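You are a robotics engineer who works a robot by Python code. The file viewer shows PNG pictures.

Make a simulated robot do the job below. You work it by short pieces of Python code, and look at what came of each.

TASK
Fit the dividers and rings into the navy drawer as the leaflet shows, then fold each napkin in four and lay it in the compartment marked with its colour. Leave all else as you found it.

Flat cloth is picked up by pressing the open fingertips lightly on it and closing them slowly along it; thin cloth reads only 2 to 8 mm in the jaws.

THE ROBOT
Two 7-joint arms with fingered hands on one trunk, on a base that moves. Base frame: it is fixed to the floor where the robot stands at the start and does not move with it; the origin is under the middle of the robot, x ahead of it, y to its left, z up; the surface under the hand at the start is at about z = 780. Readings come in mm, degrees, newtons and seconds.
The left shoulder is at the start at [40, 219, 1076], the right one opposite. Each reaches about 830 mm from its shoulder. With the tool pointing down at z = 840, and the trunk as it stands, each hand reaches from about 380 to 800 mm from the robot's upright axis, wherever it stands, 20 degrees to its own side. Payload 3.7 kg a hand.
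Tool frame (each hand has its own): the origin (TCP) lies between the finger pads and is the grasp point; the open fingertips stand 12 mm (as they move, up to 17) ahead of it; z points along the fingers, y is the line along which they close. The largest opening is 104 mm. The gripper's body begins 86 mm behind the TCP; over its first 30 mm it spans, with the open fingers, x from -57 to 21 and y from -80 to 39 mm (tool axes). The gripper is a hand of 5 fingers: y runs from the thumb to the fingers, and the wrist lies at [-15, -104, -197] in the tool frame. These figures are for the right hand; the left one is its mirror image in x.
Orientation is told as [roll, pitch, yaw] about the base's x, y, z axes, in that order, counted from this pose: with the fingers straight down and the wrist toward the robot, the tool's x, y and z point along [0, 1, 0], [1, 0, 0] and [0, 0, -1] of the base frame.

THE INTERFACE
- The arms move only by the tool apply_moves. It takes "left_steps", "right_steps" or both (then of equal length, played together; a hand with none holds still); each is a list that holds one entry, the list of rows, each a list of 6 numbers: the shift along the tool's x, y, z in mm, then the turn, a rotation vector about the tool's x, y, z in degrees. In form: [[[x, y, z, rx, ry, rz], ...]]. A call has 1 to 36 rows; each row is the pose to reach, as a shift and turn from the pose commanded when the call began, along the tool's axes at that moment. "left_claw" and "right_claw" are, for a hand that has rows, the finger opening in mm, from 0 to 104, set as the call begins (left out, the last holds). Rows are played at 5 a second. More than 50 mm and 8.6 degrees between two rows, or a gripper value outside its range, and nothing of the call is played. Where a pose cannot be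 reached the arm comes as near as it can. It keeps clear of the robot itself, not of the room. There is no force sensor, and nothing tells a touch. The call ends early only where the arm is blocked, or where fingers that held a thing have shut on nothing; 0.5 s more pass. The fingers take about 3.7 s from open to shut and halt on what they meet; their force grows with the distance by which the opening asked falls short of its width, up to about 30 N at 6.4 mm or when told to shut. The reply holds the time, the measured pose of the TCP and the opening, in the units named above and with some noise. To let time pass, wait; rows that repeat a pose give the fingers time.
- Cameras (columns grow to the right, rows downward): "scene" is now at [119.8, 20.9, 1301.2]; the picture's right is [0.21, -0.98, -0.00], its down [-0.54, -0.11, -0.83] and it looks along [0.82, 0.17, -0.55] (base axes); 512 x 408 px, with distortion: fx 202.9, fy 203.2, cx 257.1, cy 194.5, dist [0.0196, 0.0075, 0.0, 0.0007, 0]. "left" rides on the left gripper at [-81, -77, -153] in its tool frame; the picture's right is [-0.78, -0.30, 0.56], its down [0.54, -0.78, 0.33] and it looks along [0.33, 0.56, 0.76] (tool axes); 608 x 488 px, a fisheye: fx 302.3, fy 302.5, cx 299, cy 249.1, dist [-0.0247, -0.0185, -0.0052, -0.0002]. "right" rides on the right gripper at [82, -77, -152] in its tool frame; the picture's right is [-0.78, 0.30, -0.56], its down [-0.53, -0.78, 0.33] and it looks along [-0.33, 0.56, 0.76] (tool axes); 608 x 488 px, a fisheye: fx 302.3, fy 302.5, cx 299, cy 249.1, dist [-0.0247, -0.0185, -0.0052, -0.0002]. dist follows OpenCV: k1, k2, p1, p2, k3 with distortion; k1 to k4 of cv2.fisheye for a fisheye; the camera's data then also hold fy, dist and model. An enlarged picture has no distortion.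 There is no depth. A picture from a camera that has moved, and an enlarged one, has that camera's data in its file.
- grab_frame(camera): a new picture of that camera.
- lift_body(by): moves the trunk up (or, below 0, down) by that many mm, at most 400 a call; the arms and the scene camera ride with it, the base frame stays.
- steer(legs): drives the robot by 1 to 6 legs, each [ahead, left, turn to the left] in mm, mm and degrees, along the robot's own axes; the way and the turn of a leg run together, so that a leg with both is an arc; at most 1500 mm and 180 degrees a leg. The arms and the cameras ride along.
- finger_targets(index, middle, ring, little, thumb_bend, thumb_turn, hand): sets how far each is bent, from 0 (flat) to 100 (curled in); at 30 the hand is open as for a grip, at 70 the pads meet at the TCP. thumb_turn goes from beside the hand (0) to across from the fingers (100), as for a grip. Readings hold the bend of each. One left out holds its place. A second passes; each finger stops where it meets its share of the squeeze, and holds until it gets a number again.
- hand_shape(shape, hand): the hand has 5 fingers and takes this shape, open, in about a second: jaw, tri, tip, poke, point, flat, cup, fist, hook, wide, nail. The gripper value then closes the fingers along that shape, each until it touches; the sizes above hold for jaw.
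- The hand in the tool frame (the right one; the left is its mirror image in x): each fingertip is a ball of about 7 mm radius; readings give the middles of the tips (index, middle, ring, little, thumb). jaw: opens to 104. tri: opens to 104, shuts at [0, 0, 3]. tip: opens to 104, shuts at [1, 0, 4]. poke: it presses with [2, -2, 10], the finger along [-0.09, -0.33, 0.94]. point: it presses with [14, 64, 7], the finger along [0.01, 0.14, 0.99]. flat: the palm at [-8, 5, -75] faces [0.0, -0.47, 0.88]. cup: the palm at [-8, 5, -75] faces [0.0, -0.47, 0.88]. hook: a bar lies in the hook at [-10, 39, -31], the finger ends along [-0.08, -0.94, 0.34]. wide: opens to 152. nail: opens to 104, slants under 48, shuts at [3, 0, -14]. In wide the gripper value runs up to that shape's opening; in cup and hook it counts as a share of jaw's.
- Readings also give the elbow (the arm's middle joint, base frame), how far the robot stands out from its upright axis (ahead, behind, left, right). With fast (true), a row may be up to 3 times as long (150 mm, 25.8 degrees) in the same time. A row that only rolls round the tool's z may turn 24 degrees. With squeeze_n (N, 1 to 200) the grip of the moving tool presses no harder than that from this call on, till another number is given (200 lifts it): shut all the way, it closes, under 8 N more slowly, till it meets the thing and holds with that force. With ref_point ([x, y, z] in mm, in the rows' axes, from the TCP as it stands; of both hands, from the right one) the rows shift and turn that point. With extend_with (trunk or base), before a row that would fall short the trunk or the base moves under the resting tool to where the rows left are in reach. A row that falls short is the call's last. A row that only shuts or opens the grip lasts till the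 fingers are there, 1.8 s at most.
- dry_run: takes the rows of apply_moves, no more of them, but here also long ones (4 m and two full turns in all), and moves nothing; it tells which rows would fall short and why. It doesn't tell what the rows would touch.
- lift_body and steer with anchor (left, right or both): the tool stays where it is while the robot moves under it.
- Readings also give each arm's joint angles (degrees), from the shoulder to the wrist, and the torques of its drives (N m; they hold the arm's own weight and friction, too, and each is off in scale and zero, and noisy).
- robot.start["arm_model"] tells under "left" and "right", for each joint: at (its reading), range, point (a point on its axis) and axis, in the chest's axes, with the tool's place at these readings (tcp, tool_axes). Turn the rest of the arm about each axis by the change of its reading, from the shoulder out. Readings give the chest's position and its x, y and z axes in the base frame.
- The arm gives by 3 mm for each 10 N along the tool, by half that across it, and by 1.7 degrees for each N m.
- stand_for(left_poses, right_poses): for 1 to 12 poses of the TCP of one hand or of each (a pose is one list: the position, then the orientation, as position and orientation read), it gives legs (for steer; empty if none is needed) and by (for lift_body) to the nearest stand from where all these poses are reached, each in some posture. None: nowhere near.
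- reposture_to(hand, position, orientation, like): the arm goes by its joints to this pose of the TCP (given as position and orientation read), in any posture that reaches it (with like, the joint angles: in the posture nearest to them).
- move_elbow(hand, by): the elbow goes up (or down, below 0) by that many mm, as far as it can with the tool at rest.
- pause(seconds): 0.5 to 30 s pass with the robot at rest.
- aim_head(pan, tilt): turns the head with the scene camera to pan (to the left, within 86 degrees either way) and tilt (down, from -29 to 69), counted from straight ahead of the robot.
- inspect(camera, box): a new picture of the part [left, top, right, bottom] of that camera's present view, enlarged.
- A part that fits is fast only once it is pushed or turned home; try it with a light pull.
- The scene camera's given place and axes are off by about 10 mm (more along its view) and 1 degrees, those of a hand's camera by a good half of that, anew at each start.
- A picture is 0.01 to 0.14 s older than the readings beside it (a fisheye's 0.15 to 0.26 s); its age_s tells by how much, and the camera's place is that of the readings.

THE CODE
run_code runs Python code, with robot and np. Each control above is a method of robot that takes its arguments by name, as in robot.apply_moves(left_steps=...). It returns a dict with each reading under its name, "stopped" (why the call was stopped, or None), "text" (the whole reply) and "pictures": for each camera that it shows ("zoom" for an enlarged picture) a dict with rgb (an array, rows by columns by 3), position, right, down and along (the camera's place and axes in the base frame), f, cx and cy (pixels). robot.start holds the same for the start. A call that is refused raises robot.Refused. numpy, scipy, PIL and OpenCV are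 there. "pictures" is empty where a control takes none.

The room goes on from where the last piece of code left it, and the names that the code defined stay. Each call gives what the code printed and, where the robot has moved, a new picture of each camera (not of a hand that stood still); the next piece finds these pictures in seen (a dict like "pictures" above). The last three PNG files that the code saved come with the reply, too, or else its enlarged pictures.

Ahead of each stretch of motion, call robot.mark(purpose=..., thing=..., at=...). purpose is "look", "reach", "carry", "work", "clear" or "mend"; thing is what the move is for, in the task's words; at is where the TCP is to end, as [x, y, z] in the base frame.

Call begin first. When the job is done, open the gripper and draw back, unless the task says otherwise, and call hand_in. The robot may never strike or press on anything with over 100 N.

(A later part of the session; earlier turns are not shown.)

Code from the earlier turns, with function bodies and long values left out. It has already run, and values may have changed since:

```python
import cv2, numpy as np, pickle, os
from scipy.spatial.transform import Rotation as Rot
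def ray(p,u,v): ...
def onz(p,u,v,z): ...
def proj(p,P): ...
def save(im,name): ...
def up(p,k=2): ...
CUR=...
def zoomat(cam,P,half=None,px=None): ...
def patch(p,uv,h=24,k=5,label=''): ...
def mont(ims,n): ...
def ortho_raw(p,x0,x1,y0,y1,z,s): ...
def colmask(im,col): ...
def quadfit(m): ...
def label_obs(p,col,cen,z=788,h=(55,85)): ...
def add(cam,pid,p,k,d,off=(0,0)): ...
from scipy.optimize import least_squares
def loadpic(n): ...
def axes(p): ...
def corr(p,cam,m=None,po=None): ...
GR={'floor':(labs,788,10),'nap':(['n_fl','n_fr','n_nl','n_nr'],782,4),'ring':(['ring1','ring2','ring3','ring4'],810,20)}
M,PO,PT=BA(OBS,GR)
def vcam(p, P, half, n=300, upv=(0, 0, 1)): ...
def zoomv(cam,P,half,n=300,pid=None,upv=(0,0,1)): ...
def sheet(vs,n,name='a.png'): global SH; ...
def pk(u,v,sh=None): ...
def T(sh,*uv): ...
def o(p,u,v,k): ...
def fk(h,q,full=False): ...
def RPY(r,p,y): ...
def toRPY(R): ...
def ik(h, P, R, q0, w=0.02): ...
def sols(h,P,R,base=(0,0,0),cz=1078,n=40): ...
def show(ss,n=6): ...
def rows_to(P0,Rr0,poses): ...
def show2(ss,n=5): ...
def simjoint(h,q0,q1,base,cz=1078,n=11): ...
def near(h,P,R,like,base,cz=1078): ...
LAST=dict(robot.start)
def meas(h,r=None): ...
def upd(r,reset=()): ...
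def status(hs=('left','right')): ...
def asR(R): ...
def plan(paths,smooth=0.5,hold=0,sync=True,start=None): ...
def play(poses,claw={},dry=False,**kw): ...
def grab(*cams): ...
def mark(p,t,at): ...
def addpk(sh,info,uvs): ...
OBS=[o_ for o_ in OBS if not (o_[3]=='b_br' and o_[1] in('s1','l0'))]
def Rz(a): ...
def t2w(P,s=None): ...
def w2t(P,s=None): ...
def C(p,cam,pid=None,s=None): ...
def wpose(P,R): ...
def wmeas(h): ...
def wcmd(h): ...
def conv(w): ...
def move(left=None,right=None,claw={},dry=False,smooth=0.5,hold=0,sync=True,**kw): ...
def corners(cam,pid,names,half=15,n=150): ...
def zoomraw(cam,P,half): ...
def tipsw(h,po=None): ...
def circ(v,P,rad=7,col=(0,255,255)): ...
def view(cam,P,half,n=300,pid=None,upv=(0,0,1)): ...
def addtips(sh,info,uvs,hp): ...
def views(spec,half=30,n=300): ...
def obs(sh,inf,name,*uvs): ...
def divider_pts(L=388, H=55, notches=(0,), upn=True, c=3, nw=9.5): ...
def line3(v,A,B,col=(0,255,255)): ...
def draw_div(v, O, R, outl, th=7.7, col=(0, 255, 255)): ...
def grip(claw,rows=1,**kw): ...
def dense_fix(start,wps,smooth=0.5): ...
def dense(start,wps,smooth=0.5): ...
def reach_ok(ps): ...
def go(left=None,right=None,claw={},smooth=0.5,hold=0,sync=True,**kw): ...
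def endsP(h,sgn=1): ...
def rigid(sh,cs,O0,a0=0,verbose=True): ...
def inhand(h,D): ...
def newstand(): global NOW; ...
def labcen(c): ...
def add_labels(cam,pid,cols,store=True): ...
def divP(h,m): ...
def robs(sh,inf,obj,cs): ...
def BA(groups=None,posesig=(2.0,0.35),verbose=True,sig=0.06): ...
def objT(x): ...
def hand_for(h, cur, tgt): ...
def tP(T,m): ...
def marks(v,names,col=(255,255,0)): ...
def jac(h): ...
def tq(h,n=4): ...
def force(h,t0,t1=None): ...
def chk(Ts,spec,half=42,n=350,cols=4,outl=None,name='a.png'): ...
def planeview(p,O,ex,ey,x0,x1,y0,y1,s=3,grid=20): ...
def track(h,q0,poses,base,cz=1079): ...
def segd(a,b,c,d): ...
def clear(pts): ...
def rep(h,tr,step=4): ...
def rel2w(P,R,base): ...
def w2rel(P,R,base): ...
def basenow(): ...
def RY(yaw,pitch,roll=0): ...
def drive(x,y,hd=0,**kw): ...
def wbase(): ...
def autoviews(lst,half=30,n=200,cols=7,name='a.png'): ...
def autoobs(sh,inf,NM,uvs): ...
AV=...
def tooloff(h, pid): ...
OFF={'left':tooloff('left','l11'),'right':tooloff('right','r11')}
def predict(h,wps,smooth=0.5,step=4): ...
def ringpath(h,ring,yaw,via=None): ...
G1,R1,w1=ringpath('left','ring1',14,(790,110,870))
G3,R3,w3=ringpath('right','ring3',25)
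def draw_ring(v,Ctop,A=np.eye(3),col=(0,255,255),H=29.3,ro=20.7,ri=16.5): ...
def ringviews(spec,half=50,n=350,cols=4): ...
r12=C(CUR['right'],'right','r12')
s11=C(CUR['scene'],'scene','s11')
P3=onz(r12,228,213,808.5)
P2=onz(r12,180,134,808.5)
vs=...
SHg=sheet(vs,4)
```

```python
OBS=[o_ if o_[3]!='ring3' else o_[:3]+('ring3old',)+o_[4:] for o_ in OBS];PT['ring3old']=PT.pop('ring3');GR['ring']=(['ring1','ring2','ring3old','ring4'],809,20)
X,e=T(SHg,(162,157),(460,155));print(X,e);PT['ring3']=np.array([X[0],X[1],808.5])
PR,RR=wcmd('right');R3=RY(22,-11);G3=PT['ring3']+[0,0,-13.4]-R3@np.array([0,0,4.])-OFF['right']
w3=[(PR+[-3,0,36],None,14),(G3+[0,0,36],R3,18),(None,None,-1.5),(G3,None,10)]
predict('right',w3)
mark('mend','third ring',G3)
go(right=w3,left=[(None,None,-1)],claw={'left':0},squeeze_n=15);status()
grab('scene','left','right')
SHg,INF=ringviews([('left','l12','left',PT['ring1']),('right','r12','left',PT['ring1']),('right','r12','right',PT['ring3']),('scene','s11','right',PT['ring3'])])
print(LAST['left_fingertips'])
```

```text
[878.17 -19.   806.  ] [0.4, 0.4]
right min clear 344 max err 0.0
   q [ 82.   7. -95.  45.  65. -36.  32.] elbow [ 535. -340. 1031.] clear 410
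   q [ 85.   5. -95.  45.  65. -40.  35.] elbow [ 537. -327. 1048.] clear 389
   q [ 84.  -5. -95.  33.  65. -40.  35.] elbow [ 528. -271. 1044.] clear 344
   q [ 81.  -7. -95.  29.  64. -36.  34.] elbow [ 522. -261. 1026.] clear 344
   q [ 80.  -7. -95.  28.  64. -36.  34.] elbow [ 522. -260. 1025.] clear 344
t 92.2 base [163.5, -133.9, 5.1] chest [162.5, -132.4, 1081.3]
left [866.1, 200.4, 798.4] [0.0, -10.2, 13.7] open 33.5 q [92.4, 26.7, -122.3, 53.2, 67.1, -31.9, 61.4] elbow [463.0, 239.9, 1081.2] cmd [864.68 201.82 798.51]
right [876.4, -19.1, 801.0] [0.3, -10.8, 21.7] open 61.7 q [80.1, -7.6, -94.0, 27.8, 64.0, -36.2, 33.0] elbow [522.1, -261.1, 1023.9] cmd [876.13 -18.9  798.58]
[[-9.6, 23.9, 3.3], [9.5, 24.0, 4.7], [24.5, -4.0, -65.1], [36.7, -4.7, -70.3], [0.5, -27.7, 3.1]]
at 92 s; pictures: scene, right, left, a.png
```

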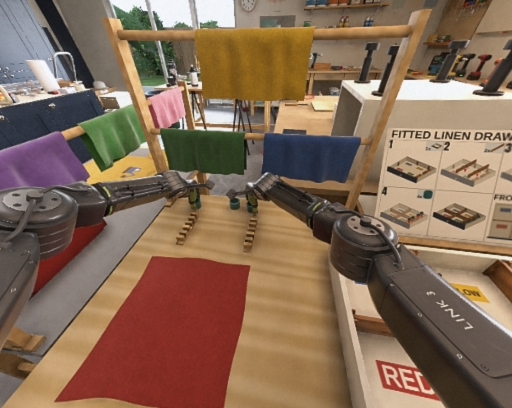

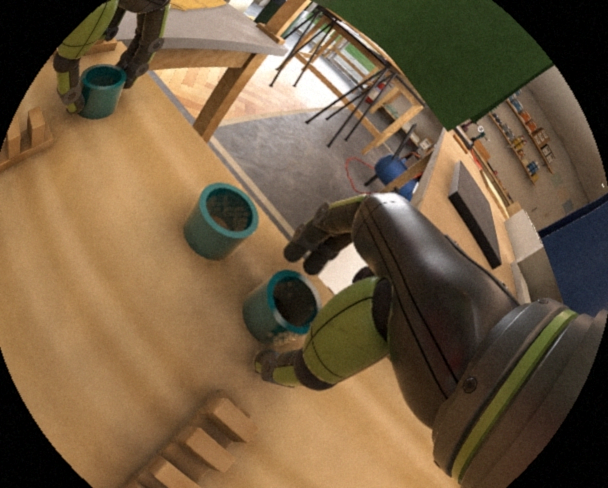

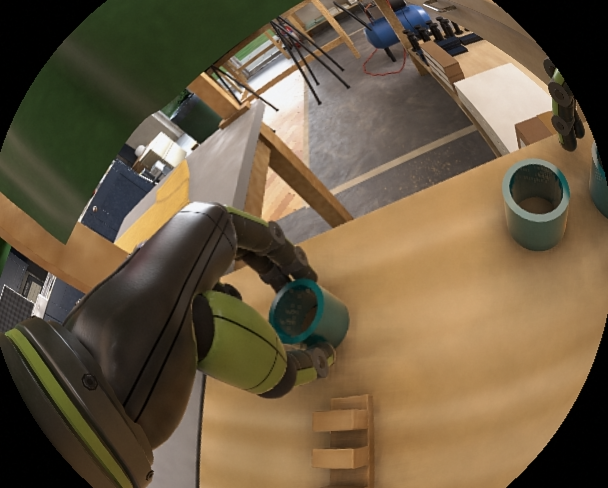

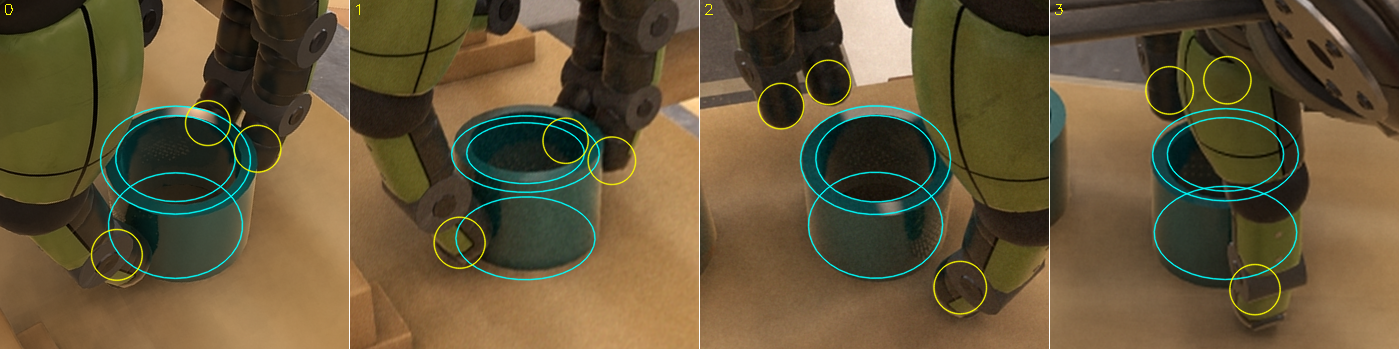

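```python
mark('reach','third ring',G3)
go(right=[(G3+[0,0,3.2],None,3)],claw={'right':0},hold=6,smooth=0,squeeze_n=15);print(LAST['right_opening'],LAST['right_fingertips'])
B0=wbase();PL,RL=wcmd('left');PR,RR=wcmd('right')
cL=((560,110,915),RY(5,-10));cR=((520,-130,915),RY(15,-11))
wl=[(PL+[-4,0,34],None,14),((790,110,870),None,35),(*rel2w(*cL,B0),40)];wr=[(PR+[-4,0,34],None,14),(PR+[-70,-30,60],None,30),(*rel2w(*cR,B0),40)]
predict('left',wl)
mark('carry','rings',rel2w(*cL,B0)[0])
go(left=wl,right=wr);status()
```

```text
32.8 [[9.1, 23.2, 4.2], [-9.3, 20.7, 3.9], [-24.3, -5.8, -64.6], [-35.6, -6.7, -69.6], [-0.3, -27.3, 3.7]]
left min clear 53 max err 0.0
   q [  93.   27. -122.   54.   67.  -32.   61.] elbow [ 461.  244. 1084.] clear 77
   q [ 102.   31. -123.   73.   60.  -42.   74.] elbow [ 445.  263. 1128.] clear 55
   q [ 113.   31. -121.  101.   55.  -60.   92.] elbow [ 433.  260. 1178.] clear 59
   q [ 115.   30. -119.  107.   56.  -64.   95.] elbow [ 432.  254. 1190.] clear 69
t 98.5 base [163.5, -133.9, 5.1] chest [162.3, -133.2, 1080.0]
left [712.2, 23.9, 914.9] [-0.1, -9.8, 10.2] open 34.6 q [114.5, 29.6, -119.1, 106.1, 56.1, -63.9, 94.6] elbow [432.9, 251.1, 1187.0] cmd [711.22  25.95 915.  ]
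right [693.5, -217.2, 914.2] [0.1, -10.8, 20.0] open 32.6 q [94.8, 48.8, -94.3, 117.0, 50.6, -61.9, 64.8] elbow [464.2, -555.1, 1094.8] cmd [ 692.23 -216.62  915.  ]
at 99 s; pictures: scene, right, left
```

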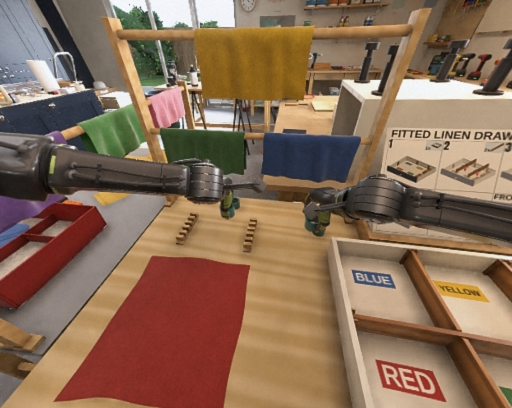

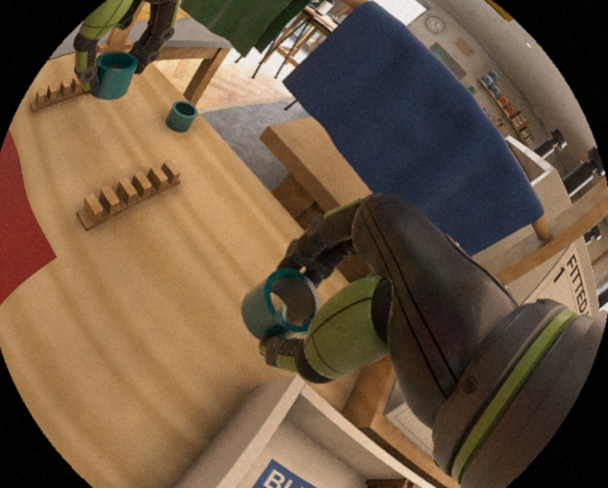

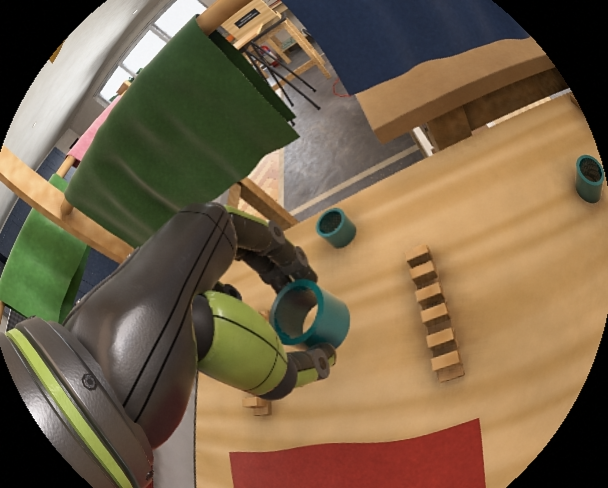

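```python
mark('carry','rings',(570,-635,915))
drive(25,-450,-30);upd(robot.aim_head(pan=0,tilt=45));status()
grab('scene','left','right');S_,L_,R_=('scene','s13'),('left','l13'),('right','r13')
ims=add_labels('scene','s13',['red','blue','green'],False)+add_labels('left','l13',['green','yellow'],False)+add_labels('right','r13',['green','red'],False)
save(cv2.resize(mont(ims,4),None,fx=.7,fy=.7),'b.png')
AV=autoviews([(S_,['peg1','peg2','peg3','peg4','g1fL','gxlN','g1bL']),(L_,['peg1','peg2','peg3','peg4','gxrN','g2bL','g2fL']),(R_,['peg1','peg2','peg3','peg4','gxrN','g2fL','g1fL'])],half=25)
```

```text
base [  26.1 -450.6  -30. ]
t 102.2 base [25.4, -448.9, -30.0] chest [26.3, -450.5, 1079.9]
left [567.8, -636.1, 913.7] [-0.1, -10.1, -24.8] open 34.9 q [114.4, 29.7, -119.1, 106.3, 55.4, -63.9, 94.9] elbow [468.0, -288.1, 1187.1] cmd [ 567.7 -636.2  913.8]
right [413.5, -823.4, 913.2] [0.1, -11.0, -15.0] open 32.9 q [94.8, 48.9, -94.3, 117.3, 50.0, -62.0, 65.1] elbow [31.0, -967.0, 1095.0] cmd [ 413.3 -823.4  913.1]
s13 red [-0.98  1.13  0.  ] [ 41.27 100.11] True
s13 blue [-1.21  0.99  0.  ] [40.43 99.67] True
s13 green [-1.32  1.2   0.  ] [40.78 99.94] True
l13 green [-2.79  0.17  0.  ] [41.17 99.32] True
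l13 yellow fail OpenCV(4.12.0) /io/opencv/modules/imgproc/src/line
r13 green fail OpenCV(4.12.0) /io/opencv/modules/imgproc/src/line
r13 red fail -36 is not a number from 0 to 608
at 102 s; pictures: scene, right, left, b.png, a.png
```

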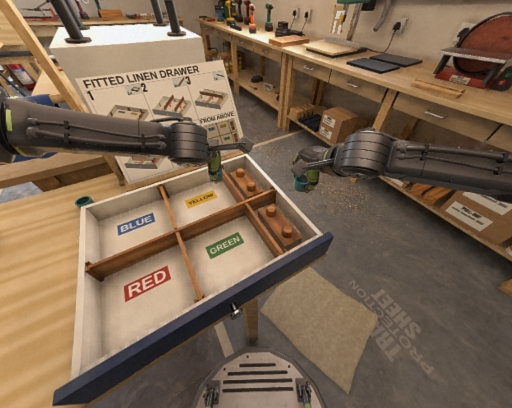

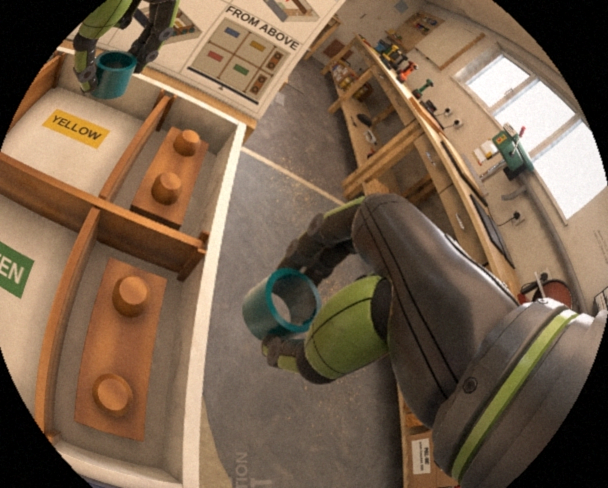

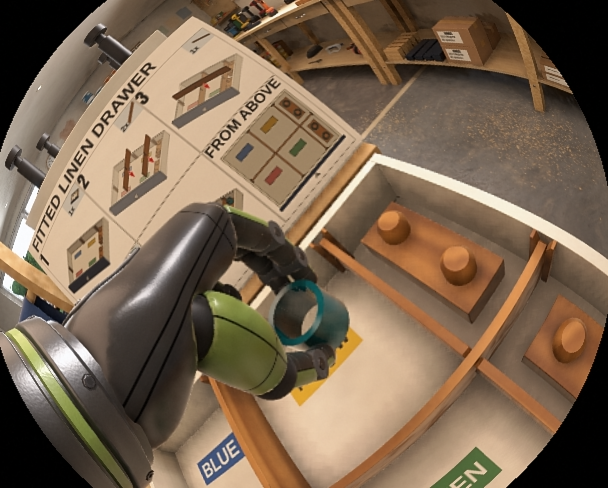

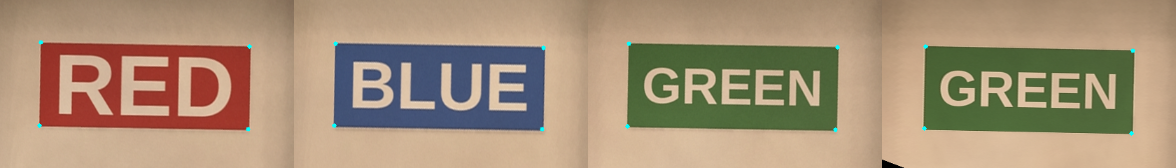

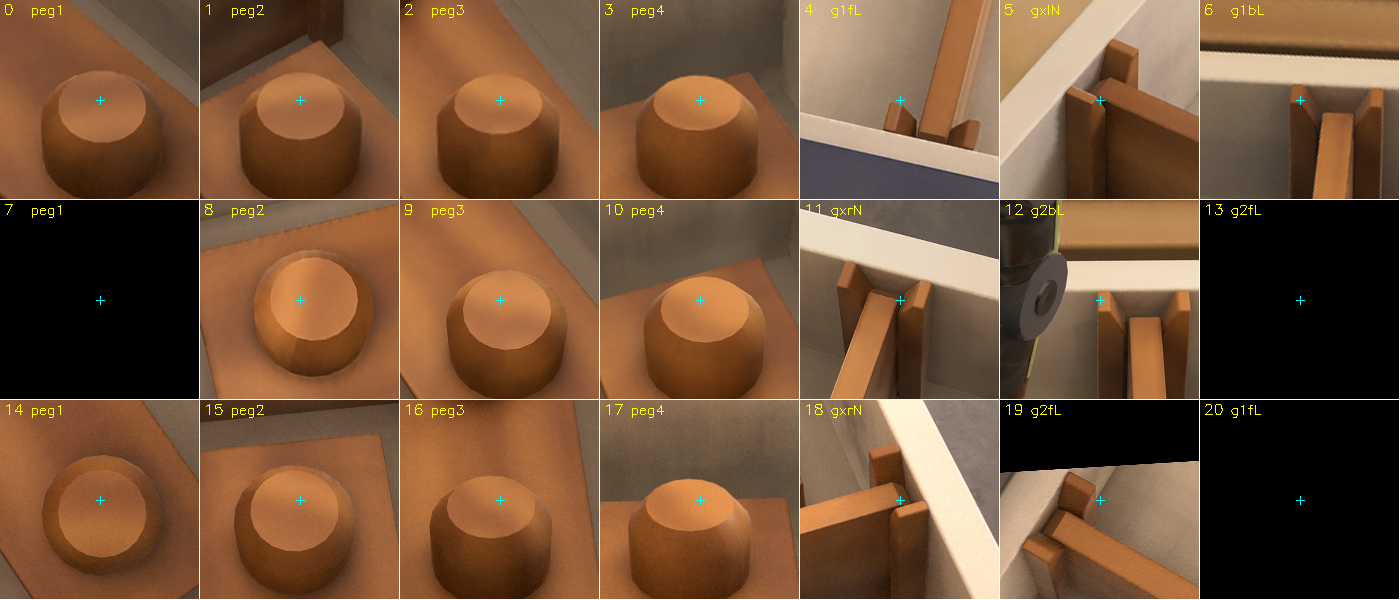

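```python
add_labels('scene','s13',['red','blue','green']);add_labels('left','l13',['green'])
autoobs(*AV,[(102,106),(301,106),(498,104),(698,103),(894,103),(1094,102),(1297,102),(314,298),(507,310),(705,309),(910,301),(1105,307),(102,513),(294,511),(491,507),(690,505),(893,511)])
BA()
for n in GR['peg'][0]:print(n,PT[n])
def ringguess(h): P,R=wmeas(h);return P+[0,0,-6]
vs,INF=views([(*L_,ringguess('left')),(*R_,ringguess('left')),(*S_,ringguess('left')),(*R_,ringguess('right')),(*L_,ringguess('right')),(*S_,ringguess('right'))],half=36,n=480)
for v in vs: v['rgb']=np.clip(255*(v['rgb']/255.)**0.75,0,255).astype(np.uint8)
SHg=sheet(vs,3)
```

```text
s13 red [-0.99  1.09  0.  ] [41.34 99.83] True
s13 blue [-1.22  0.98  0.  ] [40.46 99.66] True
s13 green [-1.32  1.23  0.  ] [40.8  99.48] True
l13 green [-2.79  0.18  0.  ] [41.08 99.3 ] True
chi2 214.5 n 482
mounts [[ 1.5  -1.78  0.69 -0.8   0.41  0.81]
 [-4.36 -4.07  1.6   0.68  0.05  0.05]
 [ 8.31 -0.27 -1.73  0.06 -0.01  0.04]]
groups {'floor': 787.3, 'nap': 779.3, 'ring': 808.4, 'guide': 848.6, 'peg': 838.5}
stands [[ 0.8   0.44  0.05]
 [ 2.17 -0.58  0.09]]
  l13 [ 0.45  0.36 -0.08  0.13 -0.15  0.11]
  r13 [ 0.87 -0.31  0.08 -0.06  0.04 -0.2 ]
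  s13 [-0.16 -0.01 -0.02  0.01  0.01 -0.  ]
peg1 [ 348.83 -733.35  838.41]
peg2 [ 428.52 -734.59  838.52]
peg3 [ 548.05 -736.82  838.49]
peg4 [ 627.77 -738.26  838.49]
at 102 s; pictures: a.png
```

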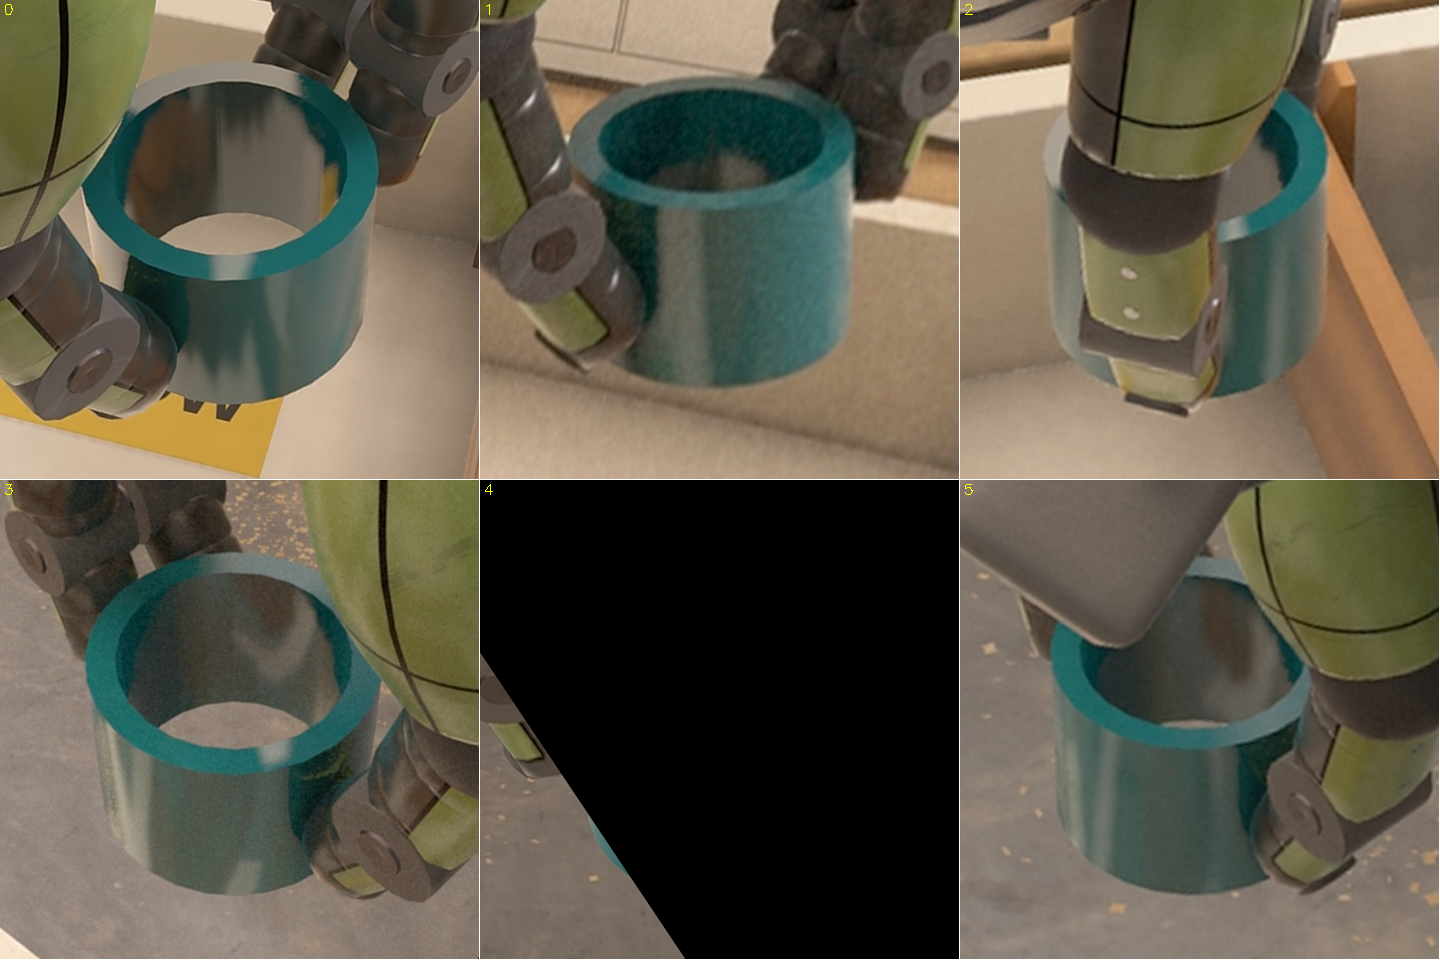

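```python
def ringfit(sh,pts,c0,H=29.5,ro=20.8,ri=16.6):
    a=np.linspace(0,2*np.pi,361);cs=np.stack([np.cos(a),np.sin(a),0*a],1);K={'to':(ro,0),'ti':(ri,0),'bo':(ro,-H),'bi':(ri,-H)}
    rs=[(k,*ray(*pk(u,v,sh))) for k,l in pts.items() for u,v in l]
    def f(x):
        A=Rot.from_euler('xy',x[3:],degrees=True).as_matrix();out=[]
        for k,o_,d in rs:
            r_,z_=K[k];c=x[:3]+A[:,2]*z_;P=c+(cs*r_)@A.T;e=np.linalg.norm(np.cross(P-o_,d),axis=1).min()
            Q=o_+d*((c-o_)@A[:,2])/(d@A[:,2]);out.append(e*np.sign(np.linalg.norm(Q-c)-r_))
        return np.array(out)
    s=least_squares(f,np.array([*c0,0,0.]),diff_step=None,x_scale=1,jac='3-point');print('ring',s.x,'rms',np.sqrt((s.fun**2).mean()).round(2))
    return np.array([*s.x,0])
RL_=ringfit(SHg,dict(to=[(232,62),(378,172),(230,280),(85,190),(140,262),(330,250),(714,76),(855,140),(712,208),(572,145),(1328,160),(1044,160),(1240,238)],ti=[(230,81),(347,170),(228,255),(112,175),(712,88),(822,138),(712,191),(600,142),(1298,160)],bo=[(240,403),(320,377),(712,386),(820,358),(1230,395),(1300,368),(1075,362)],bi=[(232,213)]),ringguess('left')+[0,0,15])
RR_=ringfit(SHg,dict(to=[(235,552),(86,662),(235,773),(382,680),(130,745),(1052,660),(1190,749),(1200,558),(1090,722)],ti=[(235,572),(116,660),(235,749),(352,660),(1190,729),(1080,662)],bo=[(235,896),(150,868),(1190,892),(1090,863)],bi=[(232,702),(1192,720)]),ringguess('right')+[0,0,15])
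def ring_target(h,cur,top,yaw):
    # hand pose: ring upright with its top centre at 'top', hand's heading = yaw
    P,R=hand_for(h,cur,[*top,0,0,0]);y=np.degrees(np.arctan2(R[1,1],R[0,1]));D=Rz(yaw-y)
    return np.array(top)+D@(P-top),D@R
for h,cur,pg,yaw in[('left',RL_,'peg4',-35),('right',RR_,'peg2',-5)]:
    H=ring_target(h,cur,PT[pg]+[0,0,38],yaw);print(H[0],toRPY(H[1]))
    predict(h,[(H[0]+[0,0,25],H[1],30),(H[0]+[0,0,-30],None,10)])
```

```text
ring [ 570.67 -634.97  924.08   -0.91   -0.36] rms 0.39
ring [ 416.55 -822.64  921.8    -2.14   -0.51] rms 0.28
[ 627.29 -739.64  866.08] [  0.59  -9.39 -35.  ]
left min clear 600 max err 0.0
   q [ 114.   29. -119.  105.   56.  -63.   94.] elbow [ 469. -292. 1186.] clear 600
   q [ 106.   16. -117.   77.   63.  -49.   74.] elbow [ 466. -368. 1153.] clear 629
   q [ 101.   15. -119.   74.   60.  -46.   75.] elbow [ 467. -380. 1131.] clear 629
   q [ 100.   14. -119.   73.   58.  -45.   77.] elbow [ 468. -383. 1120.] clear 629
[ 428.61 -735.75  867.87] [ 2.07 -9.95 -5.  ]
right min clear 1062 max err 0.0
   q [ 95.  48. -94. 117.  50. -62.  65.] elbow [  34. -966. 1096.] clear 1062
   q [ 91.  40. -95. 118.  48. -60.  67.] elbow [  79. -951. 1082.] clear 1062
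   q [ 87.  39. -97. 117.  41. -58.  70.] elbow [  81. -950. 1060.] clear 1062
   q [ 85.  39. -98. 117.  39. -57.  70.] elbow [  81. -949. 1055.] clear 1062
at 102 s; pictures: none, as the robot has not moved
```

```python
HL=ring_target('left',RL_,PT['peg4']+[0,0,38],-35);HR=ring_target('right',RR_,PT['peg2']+[0,0,38],-8)
mark('carry','rings',HL[0])
go(left=[(HL[0]+[0,0,28],HL[1],30),(HL[0],None,12)],right=[(HR[0]+[0,0,28],HR[1],30),(HR[0],None,12)],smooth=0.7);status()
def pegcheck(spec,dz=38,half=45,n=360,cols=4):
    grab('scene','left','right')
    vs,inf=views([(c,p,PT[pg]+[0,0,dz/2-5]) for c,p,pg in spec],half=half,n=n);a=np.linspace(0,2*np.pi,41)
    for v,(c,p,pg) in zip(vs,spec):
        v['rgb']=np.clip(255*(v['rgb']/255.)**0.8,0,255).astype(np.uint8)
        draw_ring(v,PT[pg]+[0,0,dz],H=29.5)
        for r_,z_ in[(10.8,0),(15,-20)]:
            cv2.polylines(v['rgb'],[np.round(proj(v,PT[pg]+np.stack([r_*np.cos(a),r_*np.sin(a),z_+0*a],1))*8).astype(np.int32)],False,(255,255,0),1,cv2.LINE_AA,3)
    return sheet(vs,cols),inf
SHg,INF=pegcheck([(*L_,'peg4'),(*S_,'peg4'),(*R_,'peg4'),(*R_,'peg2'),(*S_,'peg2'),(*L_,'peg2')],cols=3,n=420)
```

```text
t 105.0 base [25.4, -448.9, -30.0] chest [26.7, -450.7, 1079.2]
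left [623.8, -738.1, 867.1] [0.7, -9.2, -35.3] open 32.9 q [102.4, 15.2, -117.4, 74.4, 61.3, -47.2, 73.8] elbow [466.8, -374.9, 1134.9] cmd [ 624.41 -739.26  866.08]
right [425.3, -733.5, 869.3] [2.0, -10.2, -8.1] open 32.9 q [89.1, 38.7, -95.9, 119.1, 42.3, -62.3, 72.6] elbow [85.1, -947.9, 1071.0] cmd [ 425.68 -735.05  867.87]
at 105 s; pictures: scene, right, left, a.png
```

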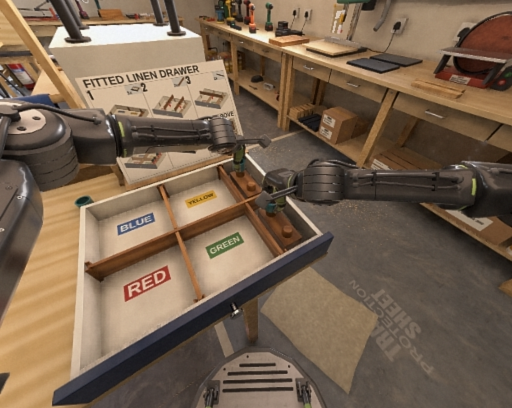

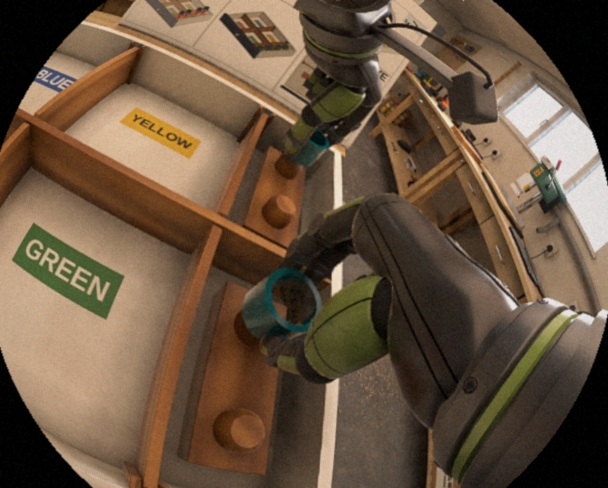

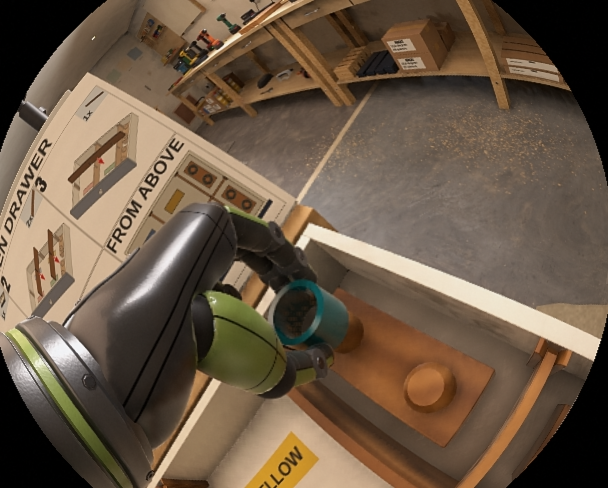

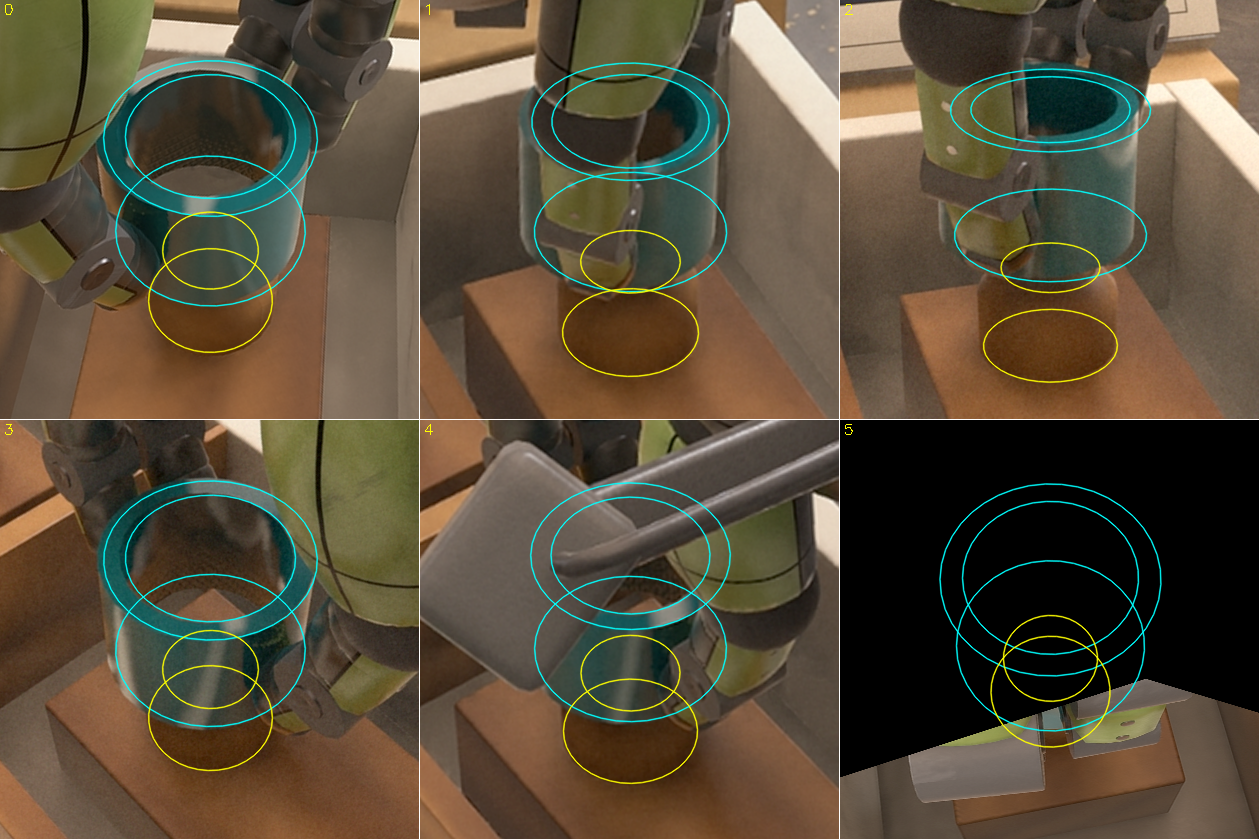

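```python
TQ0={h:np.array(LAST[h+'_joint torques']) for h in('left','right')}
PL,RL=wcmd('left');PR,RR=wcmd('right');PL=PL+[-0.3,-1.6,0];PR=PR+[-0.4,-0.6,0]
mark('work','rings',PL+[0,0,-29])
go(left=[(PL+[0,0,-5],None,4),(PL+[0,0,-24],None,6),(PL+[0,0,-33],None,3)],right=[(PR+[0,0,-5],None,4),(PR+[0,0,-24],None,6),(PR+[0,0,-33],None,3)]);status()
for h in TQ0: print(h,force(h,TQ0[h]))
SHg,INF=pegcheck([(*L_,'peg4'),(*S_,'peg4'),(*R_,'peg4'),(*R_,'peg2')],dz=9.5,cols=4,n=360,half=38)
```

```text
t 107.4 base [25.4, -448.9, -30.0] chest [25.8, -450.2, 1080.3]
left [623.5, -739.3, 837.5] [0.7, -9.4, -35.3] open 34.2 q [99.4, 14.1, -119.3, 73.1, 57.6, -45.0, 77.2] elbow [467.9, -382.0, 1119.9] cmd [ 624.11 -740.86  833.08]
right [424.7, -733.7, 839.1] [2.0, -10.4, -8.1] open 32.9 q [84.7, 38.5, -97.2, 118.1, 36.6, -60.6, 74.0] elbow [84.0, -946.9, 1052.0] cmd [ 425.27 -735.65  834.87]
left [-0.1   0.25  3.74]
right [ 0.83 -0.92  5.84]
at 107 s; pictures: scene, right, left, a.png
```

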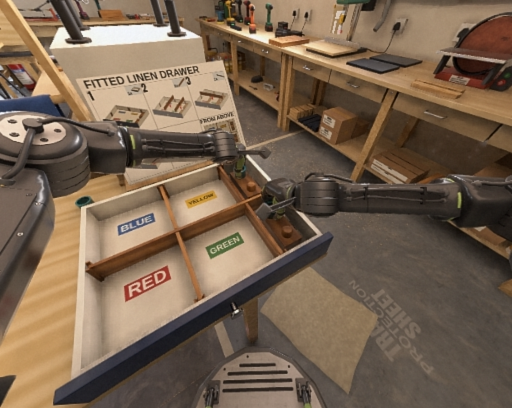

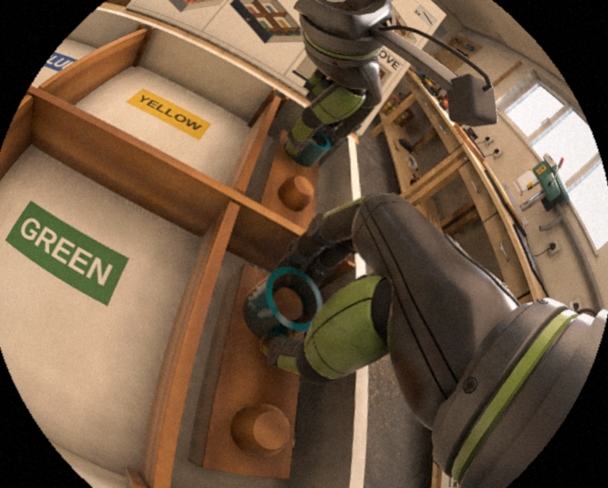

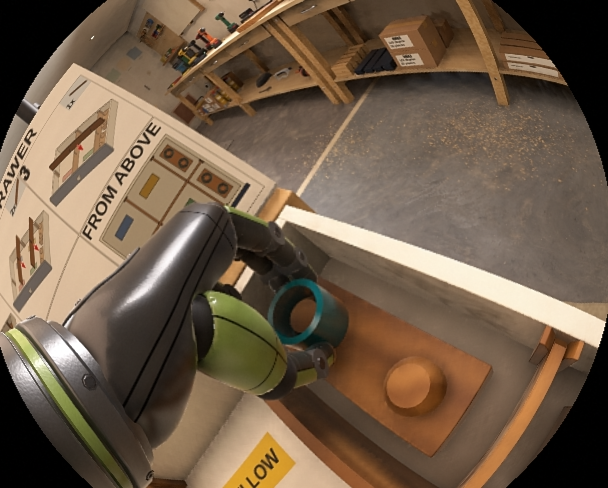

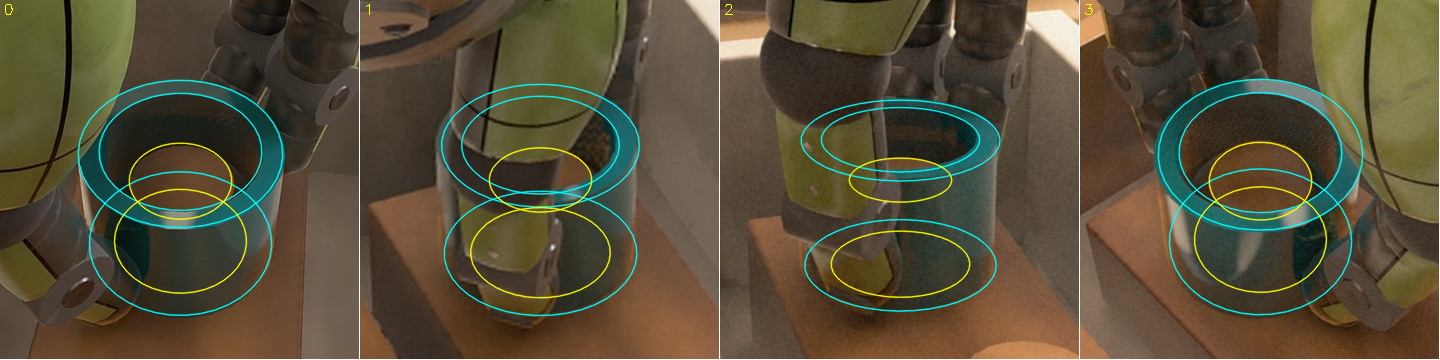

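```python
go(left=[(PL+[0,0,-37],None,3)],right=[(PR+[0,0,-37],None,3)]);print(LAST['left_position'],LAST['right_position'])
for h in TQ0: print(h,force(h,TQ0[h]))
go(left=[(PL+[0,0,-26],None,4)],right=[(PR+[0,0,-26],None,4)]);status()
for h in TQ0: print(h,force(h,TQ0[h]))
SHg,INF=pegcheck([(*L_,'peg4'),(*S_,'peg4'),(*R_,'peg4'),(*R_,'peg2')],dz=9.5,cols=4,n=360,half=38)
```

```text
NOTE left off by 8.1 [-0.61  1.56  7.92]
NOTE right off by 8.0 [-0.47  1.85  7.73]
[623.5, -739.3, 837.0] [424.8, -733.8, 838.6]
left [-0.11  1.76  8.56]
right [ 0.52 -1.28 10.23]
t 109.7 base [25.4, -448.9, -30.0] chest [26.9, -450.8, 1080.3]
left [623.9, -738.9, 841.1] [0.7, -9.2, -35.3] open 34.2 q [99.8, 14.5, -118.8, 73.4, 58.2, -45.5, 76.5] elbow [468.2, -380.1, 1122.0] cmd [ 624.11 -740.86  840.08]
right [425.0, -734.1, 843.0] [2.0, -10.0, -8.1] open 32.0 q [85.2, 38.5, -96.7, 118.2, 37.9, -61.1, 73.4] elbow [85.0, -947.0, 1054.1] cmd [ 425.27 -735.65  841.87]
left [ 1.59 -1.51 -1.6 ]
right [ 3.67 -0.23 -1.76]
at 110 s; pictures: scene, right, left, a.png
```

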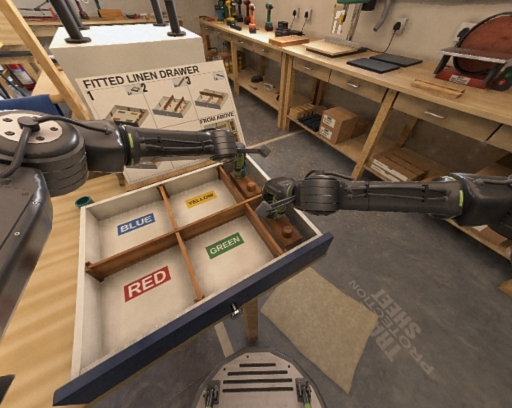

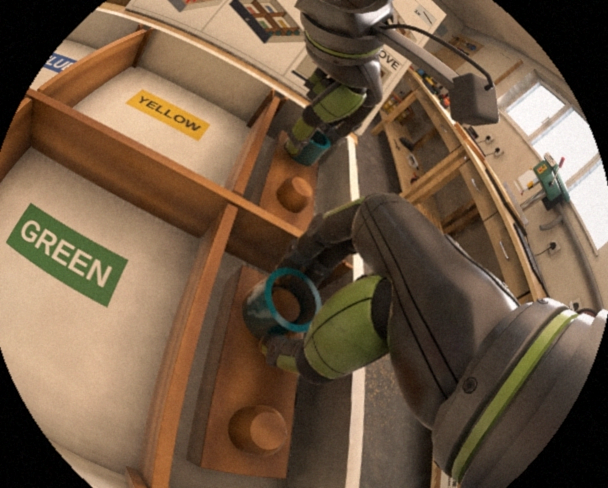

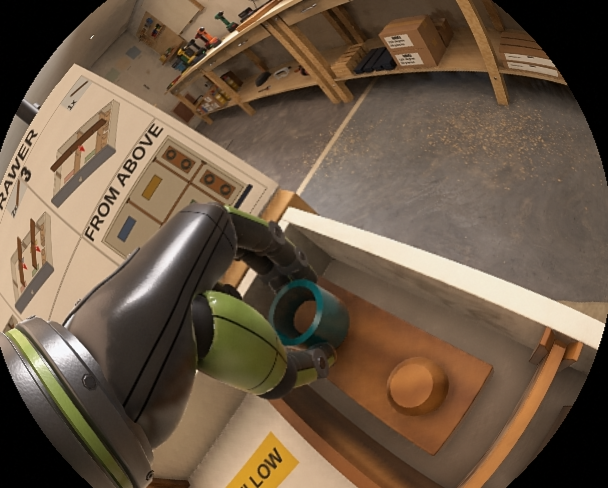

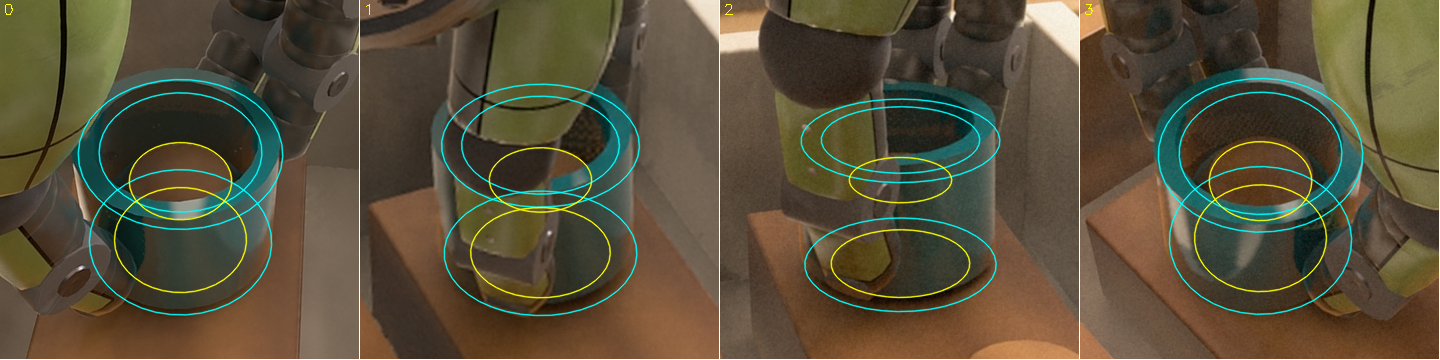

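```python
go(left=[(PL+[0,0,-30.5],None,4)],right=[(PR+[0,0,-30.5],None,4)],smooth=0)
mark('clear','rings',PL+[0,0,-30.5]);grip({'left':52,'right':52})
B0=wbase()
go(left=[(PL+[0,0,20],None,18),(*rel2w((570,130,905),RY(0,-10),B0),35)],right=[(PR+[0,0,20],None,18),(*rel2w((540,-120,905),RY(10,-10),B0),35)],smooth=0.7)
SHg,INF=pegcheck([(*S_,'peg4'),(*R_,'peg4'),(*S_,'peg2'),(*R_,'peg2')],dz=9.5,cols=4,n=300,half=38)
mark('reach','rings',(705,-50,905))
drive(140,-180,0);upd(robot.aim_head(pan=3,tilt=38));status()
grab('scene','left','right');S_,L_,R_=('scene','s14'),('left','l14'),('right','r14')
add_labels('scene','s14',['red','blue'])
AV=autoviews([(S_,['n_fl','n_fr','n_nl','n_nr','ring2','ring4','g_br']),(L_,['n_fl','n_fr','ring2','ring4','b_bl']),(R_,['n_fr','ring2','ring4','dr_fl'])],cols=7,name='b.png')
```

```text
base [ 140.5 -178.8   -0.1]
t 117.8 base [136.7, -176.6, 0.1] chest [140.5, -179.0, 1080.0]
left [709.7, -48.1, 906.4] [0.1, -9.8, -0.3] open 52.2 q [113.7, 34.8, -120.3, 106.1, 54.1, -57.0, 87.4] elbow [430.7, 207.1, 1177.8] cmd [709.7 -48.  906.3]
right [679.6, -297.6, 906.0] [-0.2, -10.1, 10.2] open 52.4 q [93.6, 43.5, -94.0, 112.7, 48.3, -66.1, 69.3] elbow [422.1, -602.0, 1091.9] cmd [ 679.7 -297.5  906.1]
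s14 red [ 1.31 -0.88  0.  ] [ 41.16 100.17] True
s14 blue [ 1.31 -0.69  0.  ] [40.45 99.5 ] True
at 118 s; pictures: scene, right, left, a.png, b.png
```

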